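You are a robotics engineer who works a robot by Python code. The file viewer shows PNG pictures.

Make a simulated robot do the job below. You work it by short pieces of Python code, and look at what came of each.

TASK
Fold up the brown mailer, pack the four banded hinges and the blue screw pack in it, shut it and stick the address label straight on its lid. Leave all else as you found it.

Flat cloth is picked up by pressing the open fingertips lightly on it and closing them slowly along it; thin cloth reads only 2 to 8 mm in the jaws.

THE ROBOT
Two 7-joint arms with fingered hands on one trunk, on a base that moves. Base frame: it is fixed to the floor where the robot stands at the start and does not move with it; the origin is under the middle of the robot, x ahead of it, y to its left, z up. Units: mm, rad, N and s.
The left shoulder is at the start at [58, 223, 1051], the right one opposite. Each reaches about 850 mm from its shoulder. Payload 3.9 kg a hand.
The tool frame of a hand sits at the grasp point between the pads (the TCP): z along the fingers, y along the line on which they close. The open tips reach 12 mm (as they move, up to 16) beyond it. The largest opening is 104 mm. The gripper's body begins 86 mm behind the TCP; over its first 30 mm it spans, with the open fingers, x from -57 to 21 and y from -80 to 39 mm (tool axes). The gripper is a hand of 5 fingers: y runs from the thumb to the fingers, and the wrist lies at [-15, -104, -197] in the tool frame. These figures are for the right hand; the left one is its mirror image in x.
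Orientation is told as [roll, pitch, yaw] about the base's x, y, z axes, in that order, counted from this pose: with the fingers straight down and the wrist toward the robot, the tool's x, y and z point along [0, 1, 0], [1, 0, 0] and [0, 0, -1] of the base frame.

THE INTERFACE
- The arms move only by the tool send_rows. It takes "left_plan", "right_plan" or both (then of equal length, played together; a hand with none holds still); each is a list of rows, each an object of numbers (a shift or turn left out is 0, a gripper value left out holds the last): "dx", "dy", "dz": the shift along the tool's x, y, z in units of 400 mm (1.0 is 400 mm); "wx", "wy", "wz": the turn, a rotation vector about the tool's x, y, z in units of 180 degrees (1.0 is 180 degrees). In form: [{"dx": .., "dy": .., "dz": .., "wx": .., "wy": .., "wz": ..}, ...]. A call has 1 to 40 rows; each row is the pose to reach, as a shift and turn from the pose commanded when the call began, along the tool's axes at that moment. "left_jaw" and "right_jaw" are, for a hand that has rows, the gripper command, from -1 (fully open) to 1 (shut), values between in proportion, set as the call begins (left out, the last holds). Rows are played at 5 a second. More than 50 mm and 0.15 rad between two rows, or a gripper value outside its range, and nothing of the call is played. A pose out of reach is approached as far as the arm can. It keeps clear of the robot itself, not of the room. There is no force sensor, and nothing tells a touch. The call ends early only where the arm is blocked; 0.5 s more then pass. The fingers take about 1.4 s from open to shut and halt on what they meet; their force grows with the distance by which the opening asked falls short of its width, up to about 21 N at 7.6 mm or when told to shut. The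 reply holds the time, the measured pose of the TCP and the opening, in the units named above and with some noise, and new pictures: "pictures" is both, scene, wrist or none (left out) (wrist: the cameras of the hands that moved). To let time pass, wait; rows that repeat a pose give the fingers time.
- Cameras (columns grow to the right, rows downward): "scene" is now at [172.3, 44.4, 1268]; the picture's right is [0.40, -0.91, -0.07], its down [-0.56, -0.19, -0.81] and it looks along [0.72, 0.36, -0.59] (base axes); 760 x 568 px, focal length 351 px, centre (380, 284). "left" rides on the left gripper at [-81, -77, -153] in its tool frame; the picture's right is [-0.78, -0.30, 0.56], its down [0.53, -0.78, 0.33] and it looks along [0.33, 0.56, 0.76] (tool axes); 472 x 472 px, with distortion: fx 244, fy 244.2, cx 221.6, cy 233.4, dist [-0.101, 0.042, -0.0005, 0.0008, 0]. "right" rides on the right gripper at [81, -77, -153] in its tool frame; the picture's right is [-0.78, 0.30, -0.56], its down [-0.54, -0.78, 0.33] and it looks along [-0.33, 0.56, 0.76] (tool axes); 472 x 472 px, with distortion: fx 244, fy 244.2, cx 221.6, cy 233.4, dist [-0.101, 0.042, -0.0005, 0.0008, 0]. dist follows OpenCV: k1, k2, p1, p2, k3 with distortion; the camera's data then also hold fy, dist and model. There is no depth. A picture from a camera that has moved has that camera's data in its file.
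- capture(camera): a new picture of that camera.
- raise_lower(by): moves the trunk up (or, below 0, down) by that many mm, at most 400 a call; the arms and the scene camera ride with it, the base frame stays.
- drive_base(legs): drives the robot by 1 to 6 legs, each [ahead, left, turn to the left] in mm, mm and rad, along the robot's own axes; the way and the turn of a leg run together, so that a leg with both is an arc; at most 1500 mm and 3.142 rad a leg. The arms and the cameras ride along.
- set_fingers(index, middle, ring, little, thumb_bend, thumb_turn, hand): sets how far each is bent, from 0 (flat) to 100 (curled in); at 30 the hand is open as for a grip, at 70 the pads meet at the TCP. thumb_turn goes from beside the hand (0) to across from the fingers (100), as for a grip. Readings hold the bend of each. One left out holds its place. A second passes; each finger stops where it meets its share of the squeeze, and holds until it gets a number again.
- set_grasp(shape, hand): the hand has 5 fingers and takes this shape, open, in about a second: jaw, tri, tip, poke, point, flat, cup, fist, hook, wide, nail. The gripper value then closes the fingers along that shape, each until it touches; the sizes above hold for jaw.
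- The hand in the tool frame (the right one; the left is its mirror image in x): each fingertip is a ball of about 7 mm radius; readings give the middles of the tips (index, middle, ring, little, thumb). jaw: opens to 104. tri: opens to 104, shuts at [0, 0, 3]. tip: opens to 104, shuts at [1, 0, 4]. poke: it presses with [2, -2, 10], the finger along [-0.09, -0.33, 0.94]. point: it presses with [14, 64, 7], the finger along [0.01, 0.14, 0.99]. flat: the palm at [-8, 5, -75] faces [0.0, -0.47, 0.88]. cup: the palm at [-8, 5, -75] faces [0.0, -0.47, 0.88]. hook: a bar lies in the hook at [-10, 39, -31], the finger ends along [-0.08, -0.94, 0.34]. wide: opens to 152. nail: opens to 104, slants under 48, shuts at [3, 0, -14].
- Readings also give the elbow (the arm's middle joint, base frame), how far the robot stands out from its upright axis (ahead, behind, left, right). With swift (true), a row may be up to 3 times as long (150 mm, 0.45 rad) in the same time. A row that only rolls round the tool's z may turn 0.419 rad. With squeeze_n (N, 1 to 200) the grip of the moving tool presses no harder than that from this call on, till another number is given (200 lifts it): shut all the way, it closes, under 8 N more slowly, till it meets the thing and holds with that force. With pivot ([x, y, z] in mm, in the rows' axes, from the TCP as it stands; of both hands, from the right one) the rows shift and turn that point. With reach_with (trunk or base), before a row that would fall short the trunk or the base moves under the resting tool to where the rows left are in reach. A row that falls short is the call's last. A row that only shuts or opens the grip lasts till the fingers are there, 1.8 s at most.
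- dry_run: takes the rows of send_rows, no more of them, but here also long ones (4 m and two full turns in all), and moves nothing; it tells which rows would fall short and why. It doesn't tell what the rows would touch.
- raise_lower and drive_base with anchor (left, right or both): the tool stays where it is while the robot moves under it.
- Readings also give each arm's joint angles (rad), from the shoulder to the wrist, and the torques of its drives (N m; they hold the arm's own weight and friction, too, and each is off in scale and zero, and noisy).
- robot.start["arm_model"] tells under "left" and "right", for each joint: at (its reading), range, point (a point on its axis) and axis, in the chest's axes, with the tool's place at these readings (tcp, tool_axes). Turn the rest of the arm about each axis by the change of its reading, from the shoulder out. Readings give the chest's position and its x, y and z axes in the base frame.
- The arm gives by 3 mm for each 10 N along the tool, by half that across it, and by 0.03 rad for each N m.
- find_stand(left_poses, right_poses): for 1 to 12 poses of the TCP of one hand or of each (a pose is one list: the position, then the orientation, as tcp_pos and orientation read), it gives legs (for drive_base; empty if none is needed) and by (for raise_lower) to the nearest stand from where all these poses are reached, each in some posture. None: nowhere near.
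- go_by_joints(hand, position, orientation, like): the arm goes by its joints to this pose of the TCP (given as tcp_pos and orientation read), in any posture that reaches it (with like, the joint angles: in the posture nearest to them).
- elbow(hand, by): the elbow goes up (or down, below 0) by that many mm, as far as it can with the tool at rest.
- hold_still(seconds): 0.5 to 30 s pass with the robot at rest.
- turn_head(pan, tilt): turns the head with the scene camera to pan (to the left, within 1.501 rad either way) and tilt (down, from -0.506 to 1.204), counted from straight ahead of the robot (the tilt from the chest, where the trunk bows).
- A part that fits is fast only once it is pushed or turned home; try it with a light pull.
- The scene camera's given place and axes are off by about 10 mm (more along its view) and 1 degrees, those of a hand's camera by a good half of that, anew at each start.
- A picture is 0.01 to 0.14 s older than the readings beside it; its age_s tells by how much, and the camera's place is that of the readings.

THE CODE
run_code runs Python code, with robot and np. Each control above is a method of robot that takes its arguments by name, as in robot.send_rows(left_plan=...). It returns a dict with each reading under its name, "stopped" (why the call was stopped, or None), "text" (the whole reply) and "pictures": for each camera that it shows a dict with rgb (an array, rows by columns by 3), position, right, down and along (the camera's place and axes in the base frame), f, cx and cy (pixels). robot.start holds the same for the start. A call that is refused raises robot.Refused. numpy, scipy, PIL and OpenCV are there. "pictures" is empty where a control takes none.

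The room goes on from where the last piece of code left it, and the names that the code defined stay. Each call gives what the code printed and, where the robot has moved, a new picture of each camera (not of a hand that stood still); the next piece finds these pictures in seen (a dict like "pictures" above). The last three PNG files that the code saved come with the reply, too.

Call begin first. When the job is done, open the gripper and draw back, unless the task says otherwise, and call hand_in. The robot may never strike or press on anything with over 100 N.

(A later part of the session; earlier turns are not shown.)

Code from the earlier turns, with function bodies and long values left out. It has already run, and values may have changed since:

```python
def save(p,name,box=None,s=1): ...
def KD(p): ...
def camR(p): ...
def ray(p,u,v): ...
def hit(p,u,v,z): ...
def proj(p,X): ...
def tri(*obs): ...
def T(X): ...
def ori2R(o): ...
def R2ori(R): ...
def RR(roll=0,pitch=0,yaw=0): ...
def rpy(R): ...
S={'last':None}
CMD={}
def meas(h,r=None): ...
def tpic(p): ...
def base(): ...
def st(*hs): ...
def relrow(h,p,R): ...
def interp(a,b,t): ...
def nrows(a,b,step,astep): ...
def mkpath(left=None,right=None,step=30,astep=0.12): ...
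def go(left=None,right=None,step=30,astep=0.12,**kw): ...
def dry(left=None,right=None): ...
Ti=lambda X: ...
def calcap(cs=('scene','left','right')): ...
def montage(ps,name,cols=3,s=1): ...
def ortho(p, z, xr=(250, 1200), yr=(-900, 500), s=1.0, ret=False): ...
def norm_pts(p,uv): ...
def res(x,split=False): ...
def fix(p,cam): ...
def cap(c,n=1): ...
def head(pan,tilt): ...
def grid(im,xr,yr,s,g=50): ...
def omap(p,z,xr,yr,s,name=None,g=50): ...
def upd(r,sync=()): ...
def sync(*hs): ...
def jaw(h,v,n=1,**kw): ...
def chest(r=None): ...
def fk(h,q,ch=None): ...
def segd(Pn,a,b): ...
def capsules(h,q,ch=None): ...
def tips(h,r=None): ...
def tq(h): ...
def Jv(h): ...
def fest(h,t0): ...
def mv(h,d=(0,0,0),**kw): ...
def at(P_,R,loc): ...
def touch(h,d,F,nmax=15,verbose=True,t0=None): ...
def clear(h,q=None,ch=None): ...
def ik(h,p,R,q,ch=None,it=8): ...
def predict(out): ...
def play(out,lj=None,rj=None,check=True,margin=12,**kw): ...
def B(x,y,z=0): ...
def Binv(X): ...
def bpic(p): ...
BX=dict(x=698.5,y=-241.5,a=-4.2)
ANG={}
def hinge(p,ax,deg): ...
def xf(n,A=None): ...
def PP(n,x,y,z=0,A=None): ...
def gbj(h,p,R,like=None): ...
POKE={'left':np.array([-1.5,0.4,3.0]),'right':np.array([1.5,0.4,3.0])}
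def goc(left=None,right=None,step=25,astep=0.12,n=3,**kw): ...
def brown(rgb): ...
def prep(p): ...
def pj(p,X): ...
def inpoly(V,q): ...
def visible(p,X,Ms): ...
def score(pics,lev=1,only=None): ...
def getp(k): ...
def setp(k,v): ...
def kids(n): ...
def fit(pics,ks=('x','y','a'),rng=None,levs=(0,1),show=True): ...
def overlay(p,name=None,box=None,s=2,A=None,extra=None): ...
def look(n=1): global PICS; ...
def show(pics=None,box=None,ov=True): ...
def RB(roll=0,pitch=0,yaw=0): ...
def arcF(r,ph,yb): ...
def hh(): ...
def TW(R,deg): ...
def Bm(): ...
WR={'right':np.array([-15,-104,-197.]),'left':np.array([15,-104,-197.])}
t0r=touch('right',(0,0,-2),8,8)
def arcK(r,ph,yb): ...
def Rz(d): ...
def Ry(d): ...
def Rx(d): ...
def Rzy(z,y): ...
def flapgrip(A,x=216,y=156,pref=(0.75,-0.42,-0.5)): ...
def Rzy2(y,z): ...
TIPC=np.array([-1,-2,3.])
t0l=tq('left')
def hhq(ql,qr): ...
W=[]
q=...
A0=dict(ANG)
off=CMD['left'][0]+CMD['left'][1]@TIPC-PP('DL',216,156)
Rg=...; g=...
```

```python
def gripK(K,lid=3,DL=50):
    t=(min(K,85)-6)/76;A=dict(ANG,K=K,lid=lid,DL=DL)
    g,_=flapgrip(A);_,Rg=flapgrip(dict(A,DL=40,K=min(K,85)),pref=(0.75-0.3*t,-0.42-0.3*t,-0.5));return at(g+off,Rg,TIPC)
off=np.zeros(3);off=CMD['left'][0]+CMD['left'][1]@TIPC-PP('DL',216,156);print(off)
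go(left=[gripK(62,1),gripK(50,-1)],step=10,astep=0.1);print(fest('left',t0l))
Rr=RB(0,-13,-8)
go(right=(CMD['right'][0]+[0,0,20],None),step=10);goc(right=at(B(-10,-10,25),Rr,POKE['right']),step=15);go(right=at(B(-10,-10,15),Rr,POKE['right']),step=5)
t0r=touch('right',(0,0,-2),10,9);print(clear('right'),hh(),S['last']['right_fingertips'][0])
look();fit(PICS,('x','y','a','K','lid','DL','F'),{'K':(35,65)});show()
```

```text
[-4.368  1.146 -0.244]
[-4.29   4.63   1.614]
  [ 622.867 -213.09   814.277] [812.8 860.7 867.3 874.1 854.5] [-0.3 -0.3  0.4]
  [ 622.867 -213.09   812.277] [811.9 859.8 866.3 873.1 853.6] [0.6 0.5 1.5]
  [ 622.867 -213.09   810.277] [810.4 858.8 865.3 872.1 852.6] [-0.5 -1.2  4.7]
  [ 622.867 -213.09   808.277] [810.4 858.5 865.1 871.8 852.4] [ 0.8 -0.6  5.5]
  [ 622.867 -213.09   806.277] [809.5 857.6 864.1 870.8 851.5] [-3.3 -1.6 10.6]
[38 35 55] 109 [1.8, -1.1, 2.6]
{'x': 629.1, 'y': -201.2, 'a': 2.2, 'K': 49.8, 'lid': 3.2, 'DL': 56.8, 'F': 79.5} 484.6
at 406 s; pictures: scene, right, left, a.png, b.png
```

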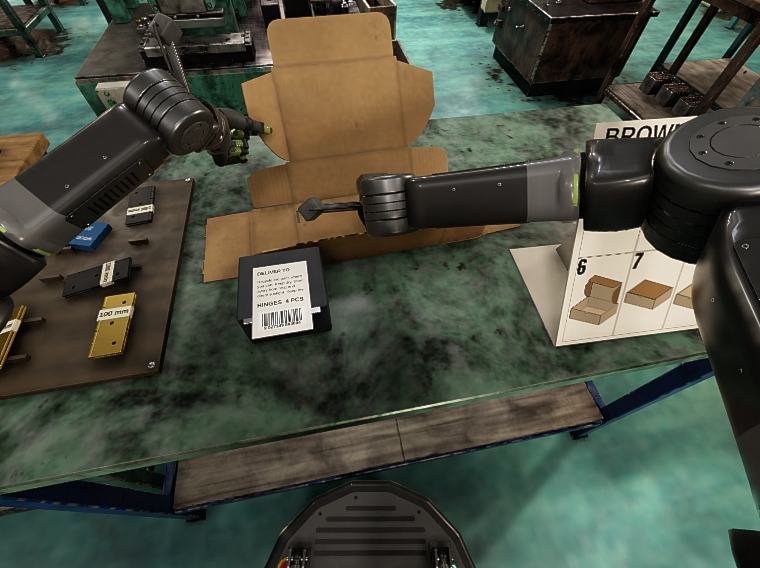

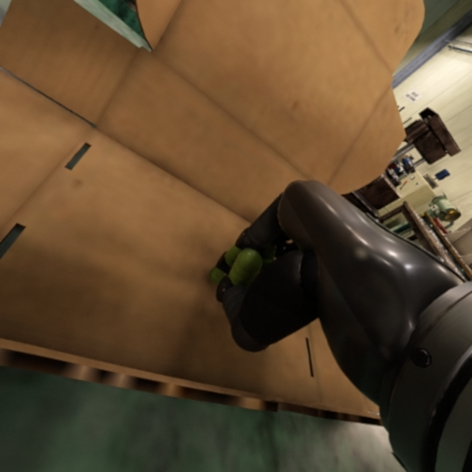

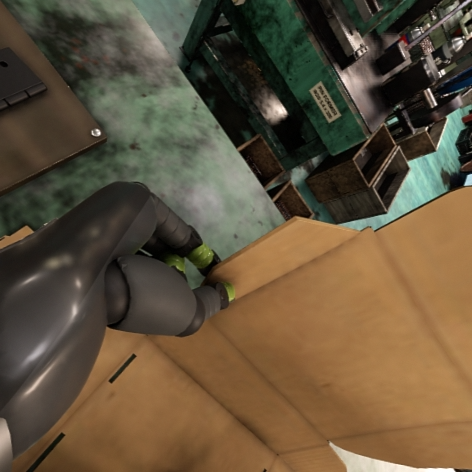

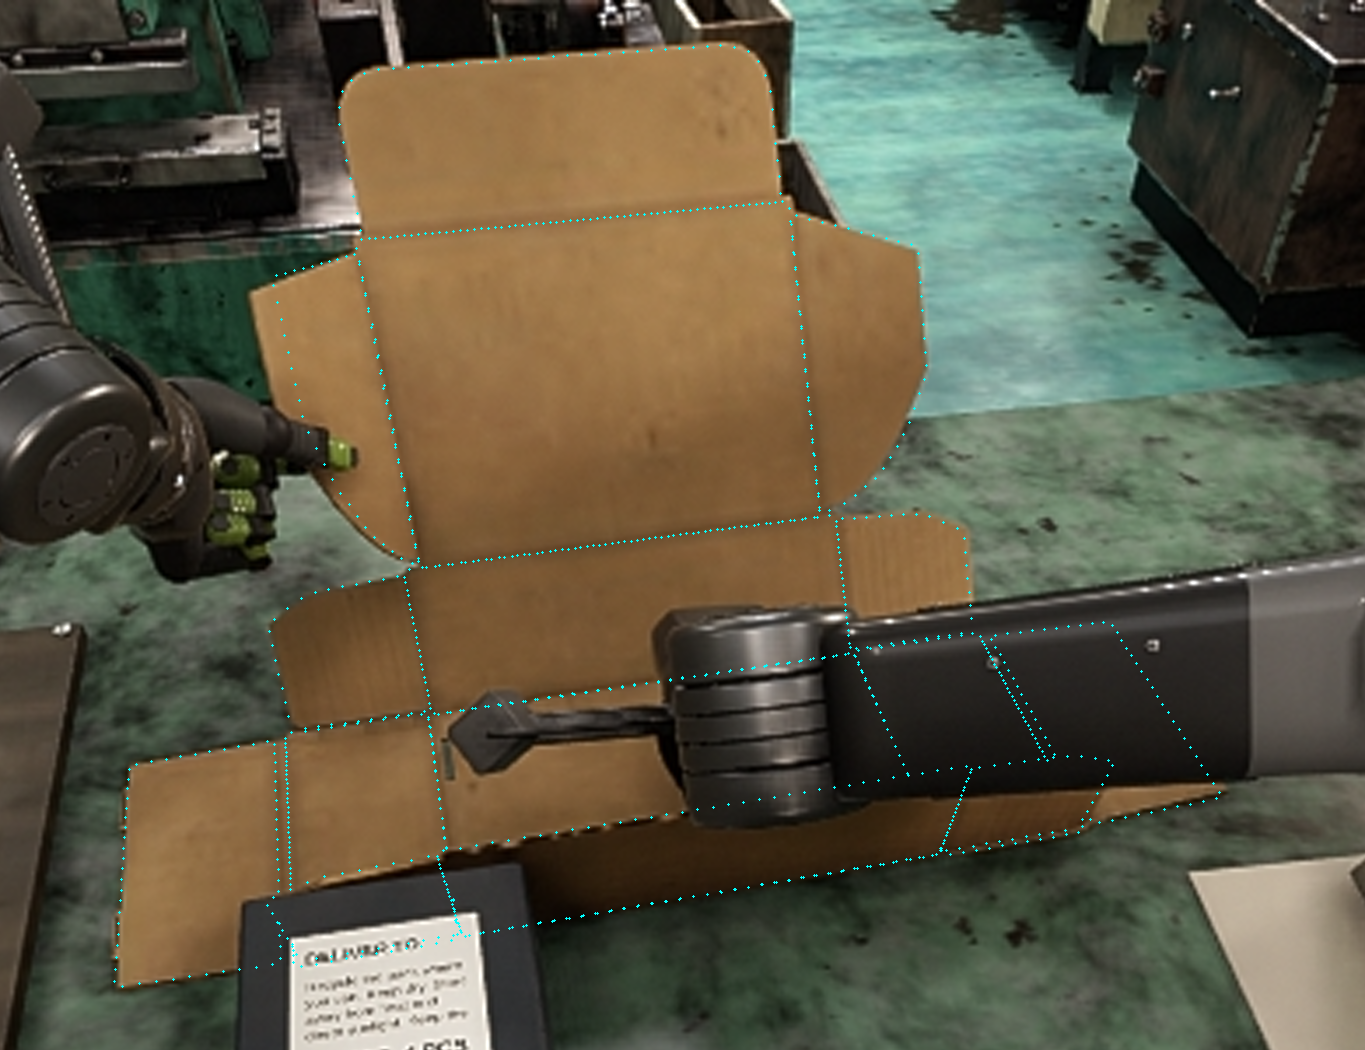

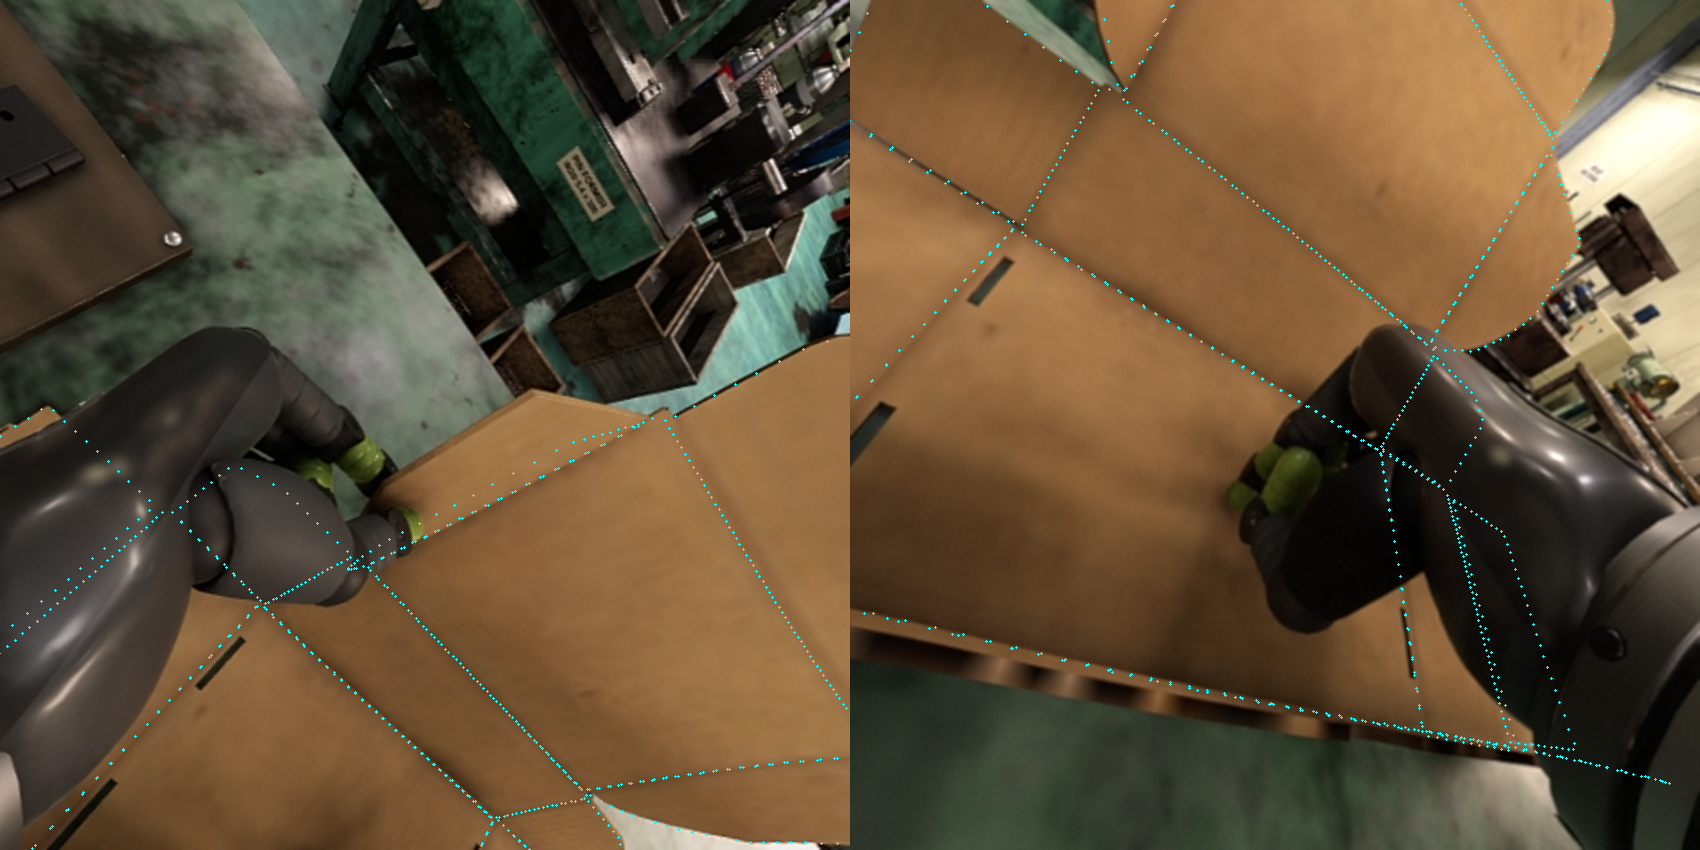

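```python
fit(PICS,('K','lid','DL'),{'DL':(20,50)})
off=np.zeros(3);off=CMD['left'][0]+CMD['left'][1]@TIPC-PP('DL',216,156);print(off)
for K in (62,74,86,95,103):
    w=gripK(K,4,47);q,e=ik('left',*w,S['last']['left_joint angles'],it=30);g_=hhq(q,S['last']['right_joint angles'])
    if g_<20: print('hh',K,g_);break
    go(left=w,step=9,astep=0.08);print(K,fest('left',t0l),fest('right',t0r),hh(),clear('left'))
look();ANG.update(lid=5);fit(PICS,('x','y','a','K','lid','DL'),{'K':(70,120),'DL':(20,80)});show()
```

```text
{'K': 49.8, 'lid': 3.2, 'DL': 43.0} 497.0
[ 0.087 -0.998  1.297]
62 [-3.871  4.053 -1.269] [-3.722 -1.923 12.104] 91 [427 110  92]
74 [-1.884  2.641 -1.631] [-2.575 -1.272 10.275] 70 [414  92  90]
86 [-2.166  2.324 -1.937] [-4.358 -0.725 12.28 ] 48 [392  73  88]
95 [-0.839  0.896 -0.227] [-5.556 -0.283 12.823] 44 [387  65  84]
103 [-2.908  2.575  4.415] [-5.418 -0.828 12.887] 41 [382  49  80]
{'x': 628.9, 'y': -202.4, 'a': 2.8, 'K': 102.1, 'lid': 1.1, 'DL': 46.6} 424.4
at 411 s; pictures: scene, left, a.png, b.png
```

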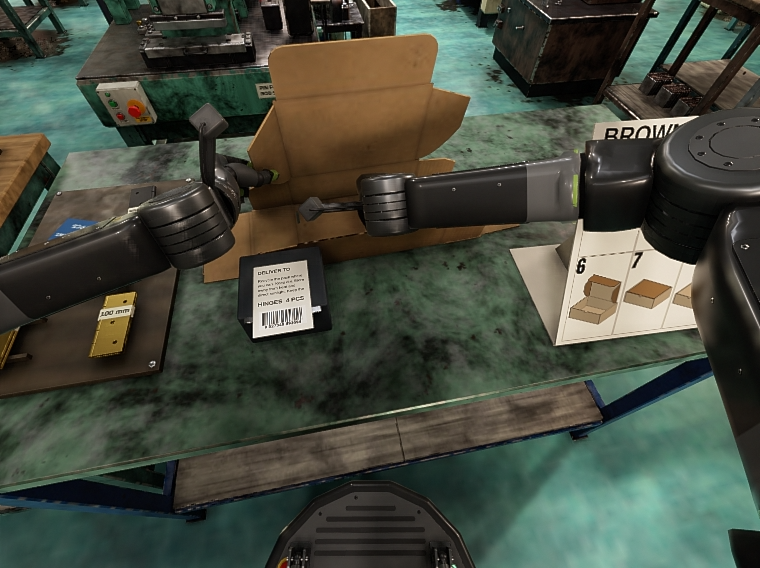

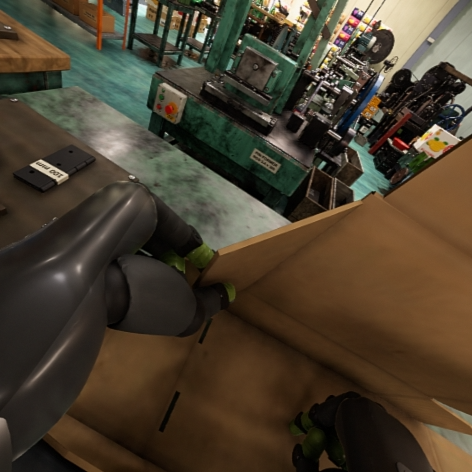

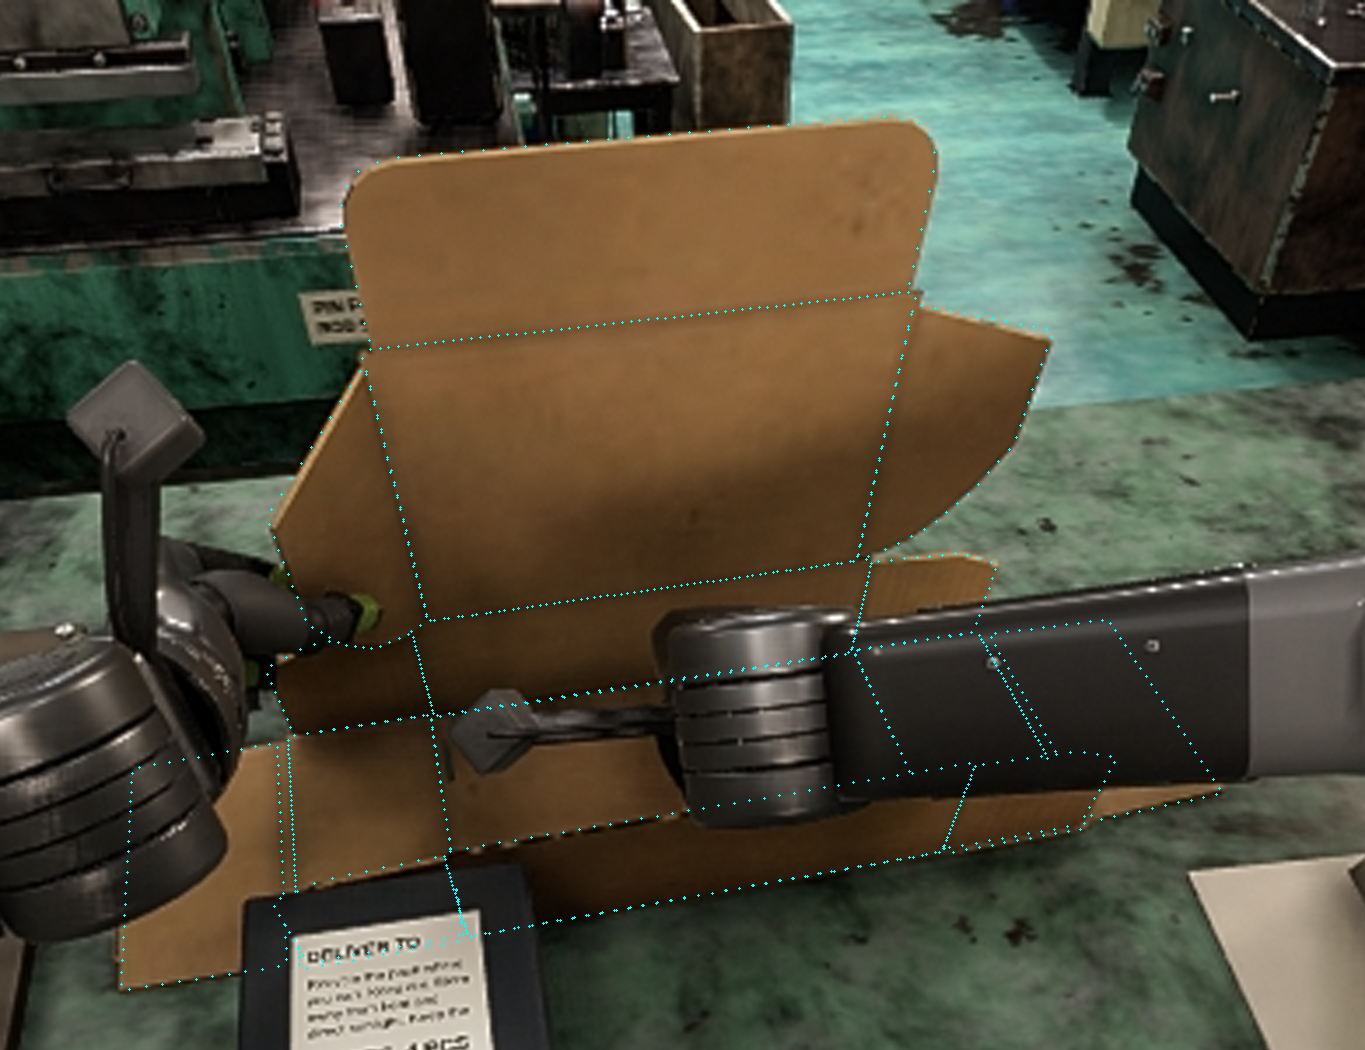

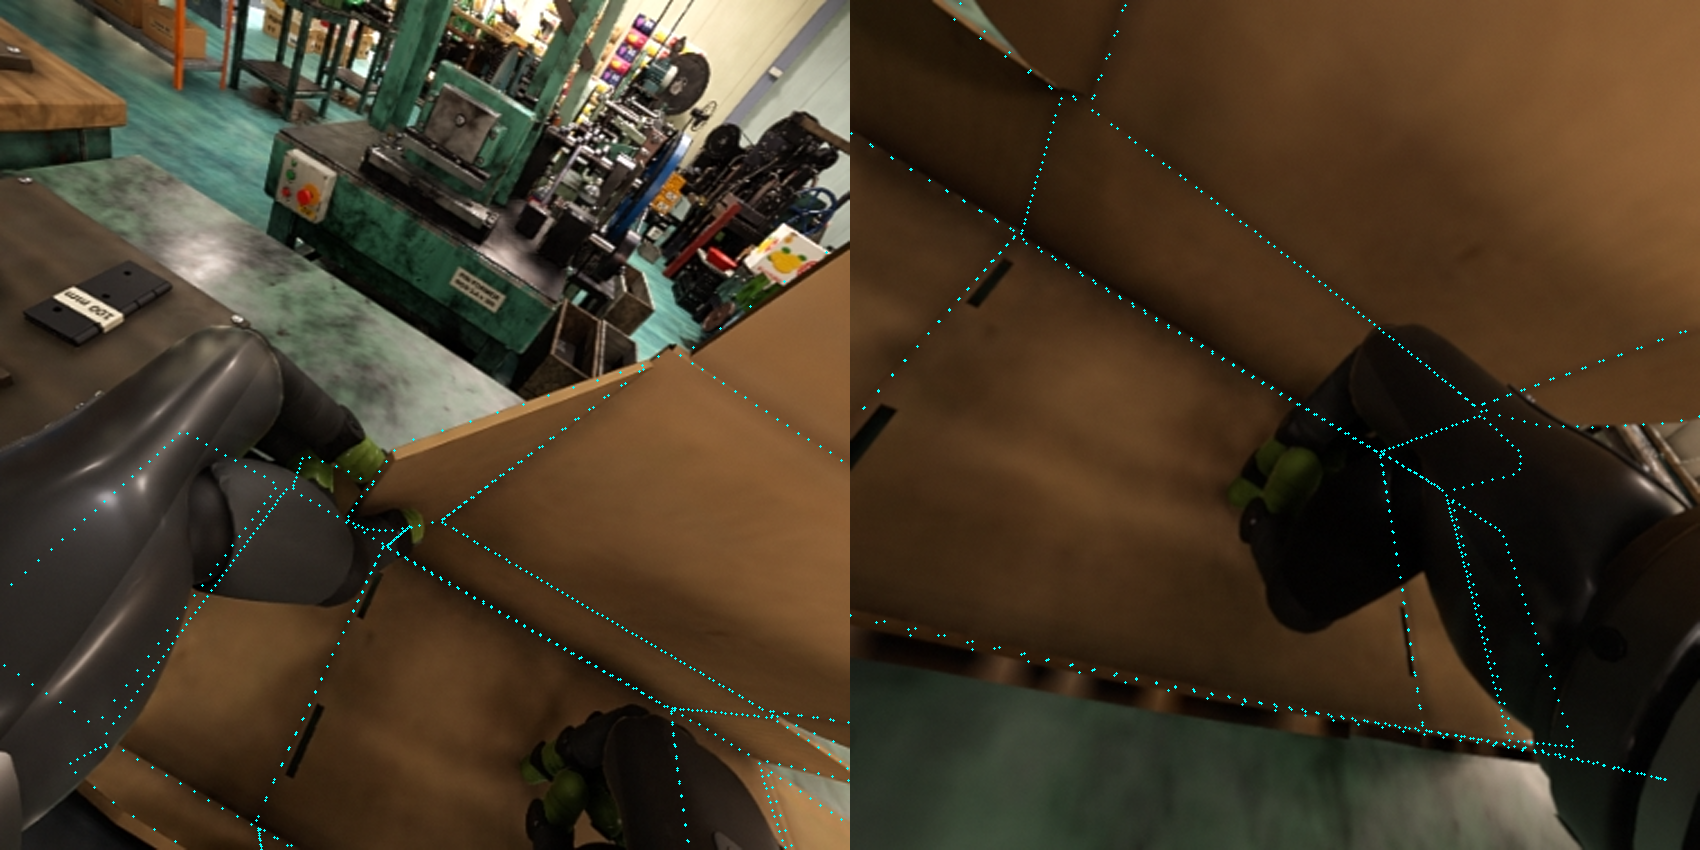

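```python
Rg0=CMD['left'][1];print(Rg0)
off=np.zeros(3);A1=dict(ANG);off=CMD['left'][0]+Rg0@TIPC-PP('DL',216,156)
def gk2(K,tw):
    g=PP('DL',216,156,0,dict(A1,K=K));return at(g+off,Rg0@Ry(tw),TIPC)
for tw in(-15,0,15):
    w=gk2(130,tw);q,e=ik('left',*w,S['last']['left_joint angles'],it=30);print(tw,w[1][:,2],hhq(q,S['last']['right_joint angles']),clear('left',q))
```

```text
[[-0.354  0.741  0.571]
 [ 0.374  0.672 -0.64 ]
 [-0.857 -0.013 -0.515]]
-15 [ 0.643 -0.714 -0.275] 66 [402 -35  30]
0 [ 0.571 -0.64  -0.515] 49 [377 -12  54]
15 [ 0.46  -0.521 -0.719] 32 [348  10  81]
at 411 s; pictures: none, as the robot has not moved
```

```python
for K,tw in ((109,7),(116,14),(122,18),(128,22)):
    go(left=gk2(K,tw),step=7,astep=0.06,margin=8);print(K,fest('left',t0l),fest('right',t0r),hh(),clear('left'))
look();ANG.update(lid=3);fit(PICS,('x','y','a','K','lid','DL'),{'K':(100,140),'DL':(20,80)});show()
```

```text
109 [-2.523  3.021  5.025] [-5.403 -0.569 11.999] 39 [368  47  87]
116 [-1.134  1.934 11.704] [-2.832  0.274  9.74 ] 35 [354  45  94]
122 [ 0.13   0.361 14.518] [-4.688  0.118 11.269] 32 [344  39  94]
128 [ 1.992 -2.101 17.768] [-3.906  0.752 10.556] 27 [333  34  94]
{'x': 629.3, 'y': -202.2, 'a': 3.1, 'K': 114.4, 'lid': 2.6, 'DL': 59.0} 249.1
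at 416 s; pictures: scene, left, a.png, b.png
```

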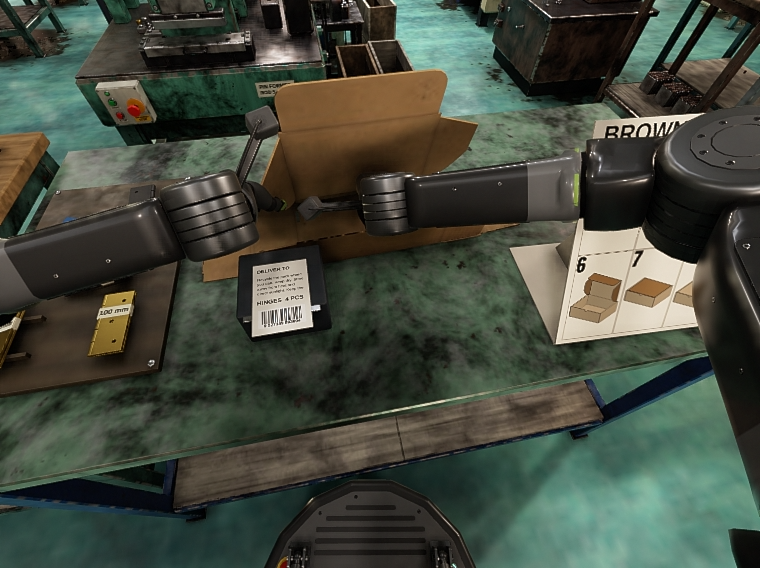

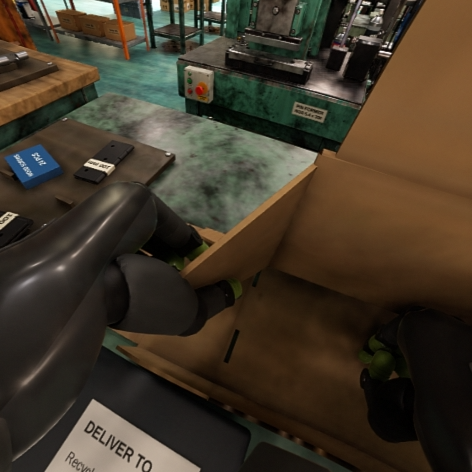

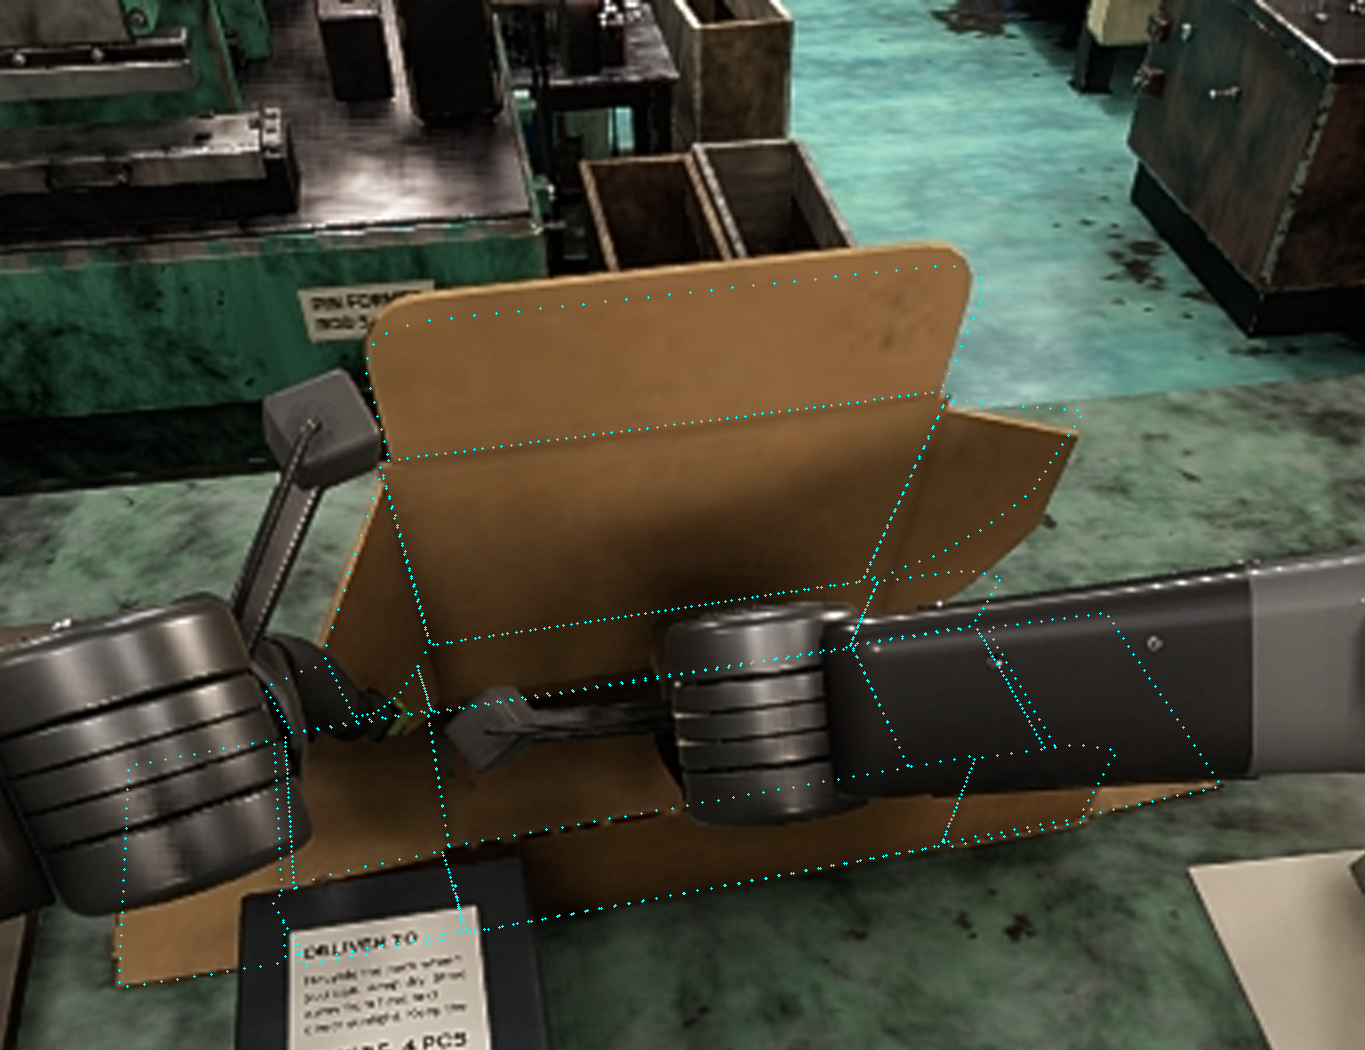

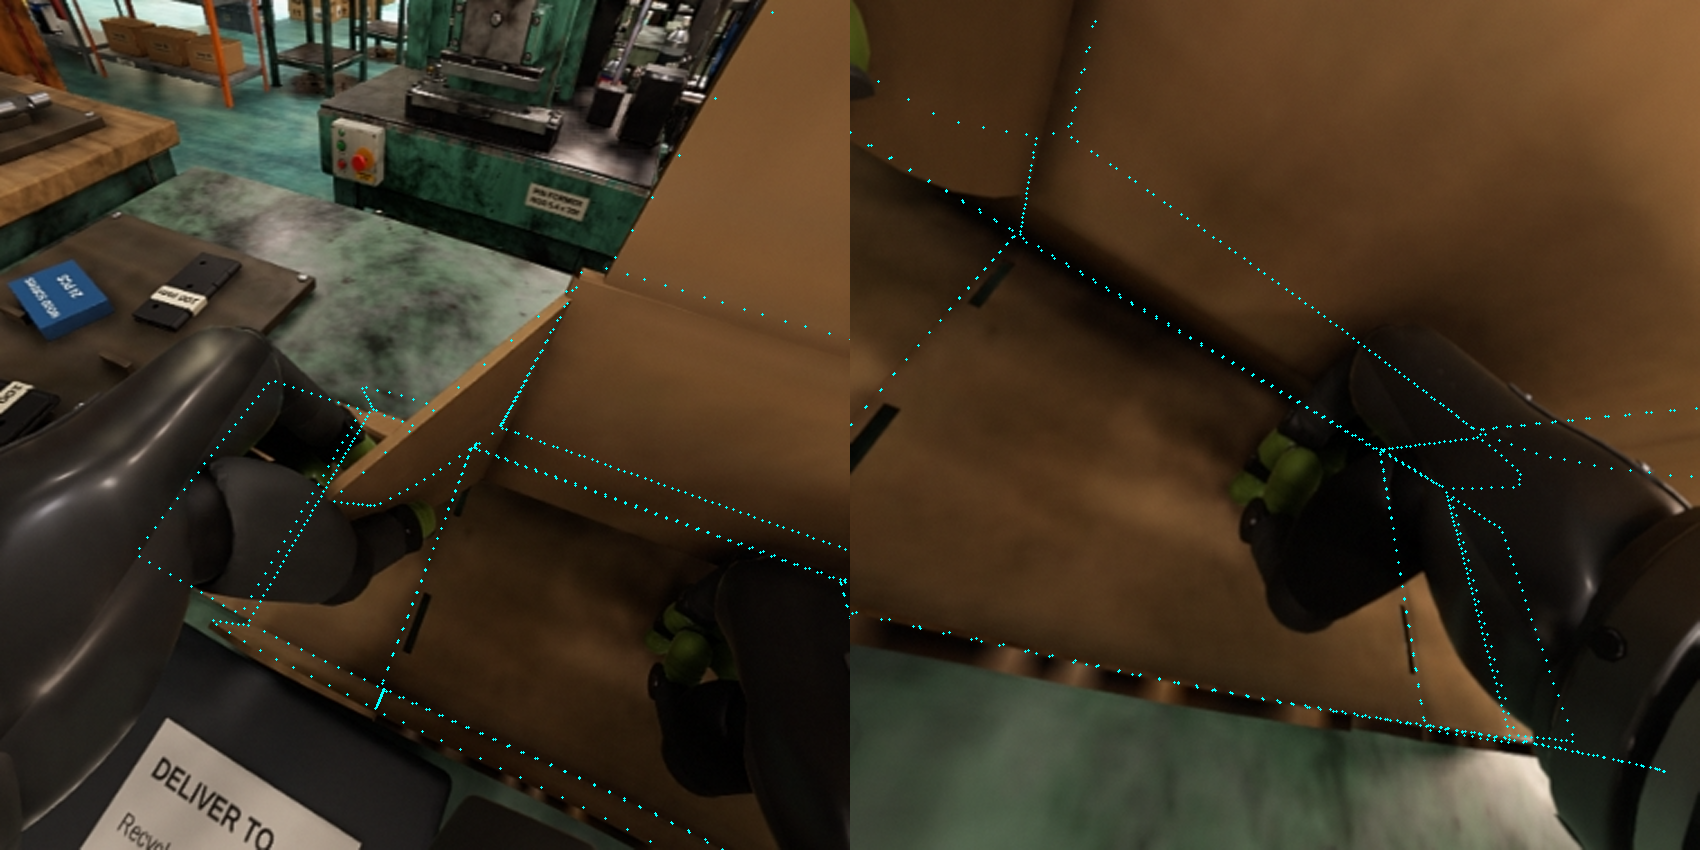

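```python
import inspect
print(BX,ANG)
st()
```

```text
{'x': 629.2920702281343, 'y': -202.24994253099527, 'a': 3.106463487624709, 'z': 0.0, 'p': 0.0, 'r': 0.0} {'F': 79.54654177449531, 'K': 114.41967619208152, 'lid': 2.5732355752301506, 'DL': 59.02642224934941}
left: p=[593.1 -60.4 898.3] rpy=[-39.4  -0.6  41.9] err=[ 0.1 -2.4 13. ] rot=[-0.8 -2.6 -0.3] w=0.0 elbow=[379. 270. 998.]
    q [1.395, 0.742, -1.321, 2.089, 0.475, -1.628, 2.367] bend [70.0, 100.0, 100.0, 100.0, 70.0, 100.0]
right: p=[ 621.4 -211.4  813.4] rpy=[  0.3 -13.5  -5. ] err=[-1.5  1.7  7.1] rot=[ 0.3 -0.5  0.2] w=0.0 elbow=[ 320. -452. 1096.]
    q [1.792, 0.255, -1.984, 1.548, 0.686, -1.007, 1.639] bend [71.0, 93.0, 95.0, 96.0, 100.0, 100.0]
  t 415.9 base (array([ 10.801, -98.08 ]), -0.19499999999999995) chest [  22. -101. 1080.] [-197.0, 194.0]
at 416 s; pictures: none, as the robot has not moved
```

```python
for K_,tw in [(122,18),(116,14),(109,7),(100,0)]:
    go(left=gk2(K_,tw),check=False)
    print(K_,meas('left')[0].round(1),(meas('left')[0]-CMD['left'][0]).round(1),fest('left',t0l).round(1) if 't0l' in globals() else None,clear('left').round(),round(hh()))
look();show(ov=False)
```

```text
122 [599.3 -58.2 902.9] [-3.  -0.8  7.1] [-2.9  0.7 11.6] [343  37  93] 31
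116 [611.9 -56.6 910.6] [-0.8  0.2  5.3] [-3.9  4.2  6.7] [353  45  93] 35
109 [624.1 -55.2 917.1] [-2.2  0.8  2.3] [-7.   6.6  4. ] [367  48  88] 39
100 [644.2 -54.4 926.7] [-1.1  0.4  2.2] [-6.6  4.3  0.9] [383  53  83] 43
at 419 s; pictures: scene, left, a.png, b.png
```

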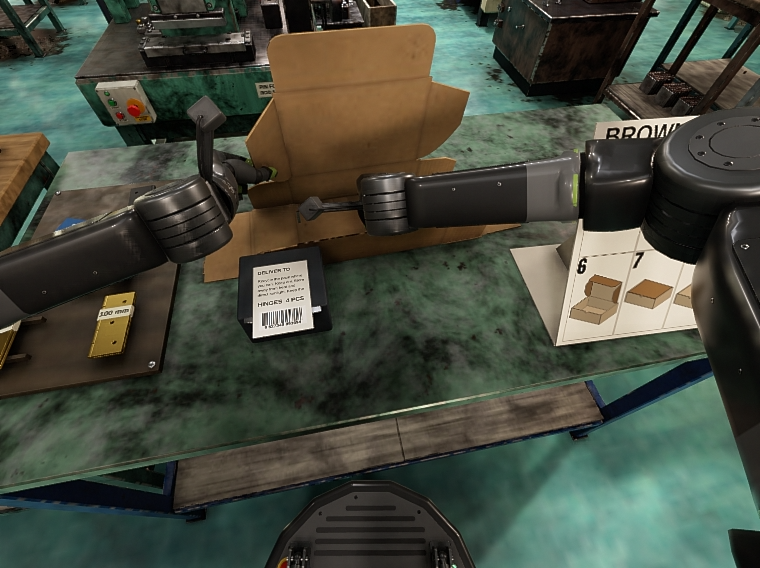

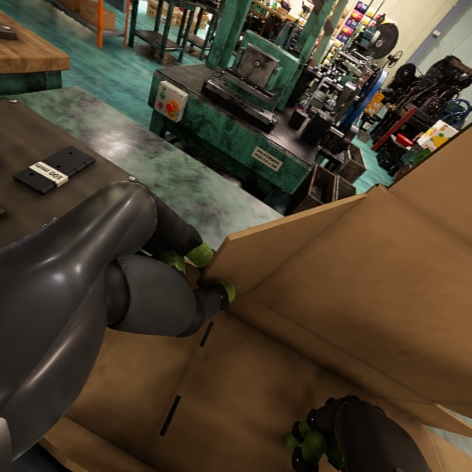

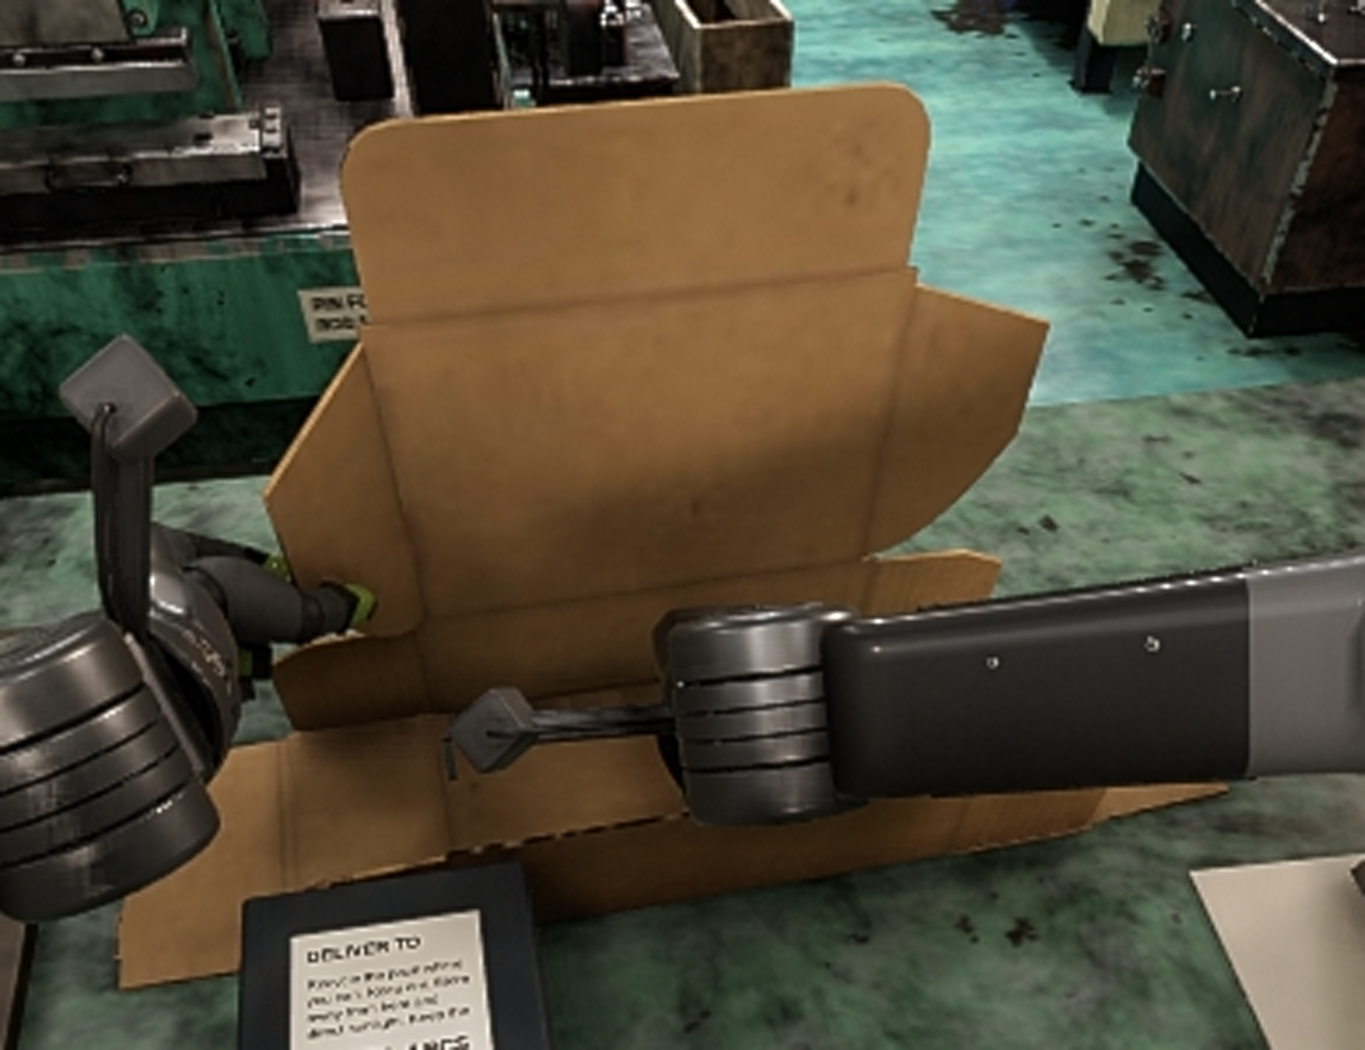

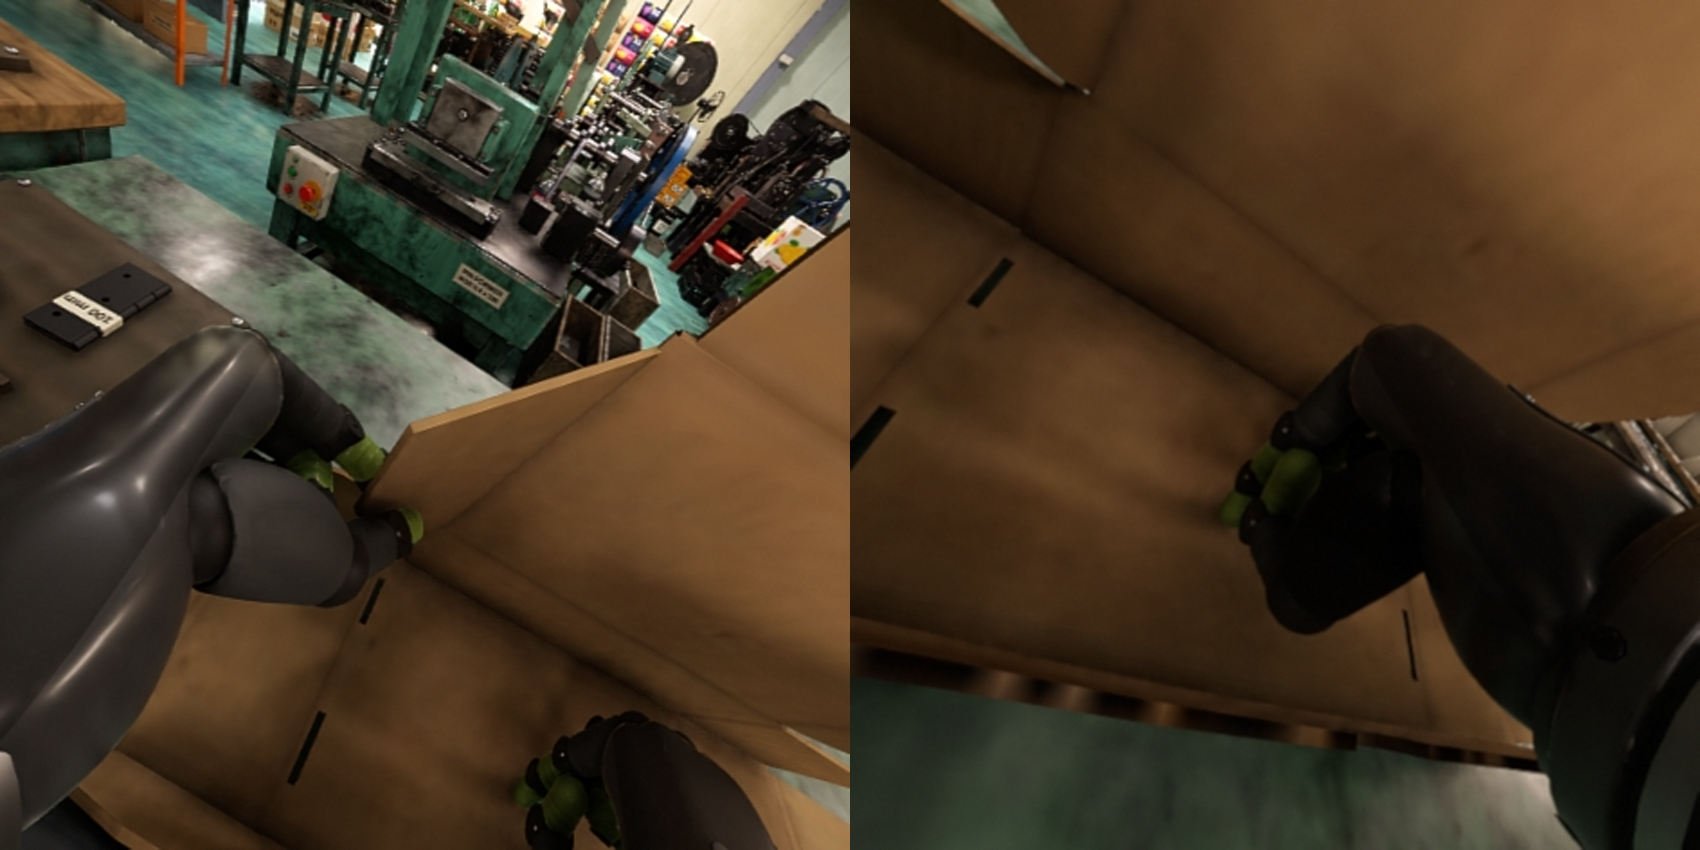

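```python
ANG.update(K=105,lid=-10,DL=60,tuck=0)
fit(PICS,('x','y','a','K','lid','DL','tuck'),{'K':(90,125),'lid':(-35,10),'DL':(30,80),'tuck':(-20,10)})
show()
```

```text
{'x': 629.6, 'y': -204.3, 'a': 2.9, 'K': 101.9, 'lid': -3.8, 'DL': 45.6, 'tuck': 2.8} 415.0
at 419 s; pictures: a.png, b.png
```

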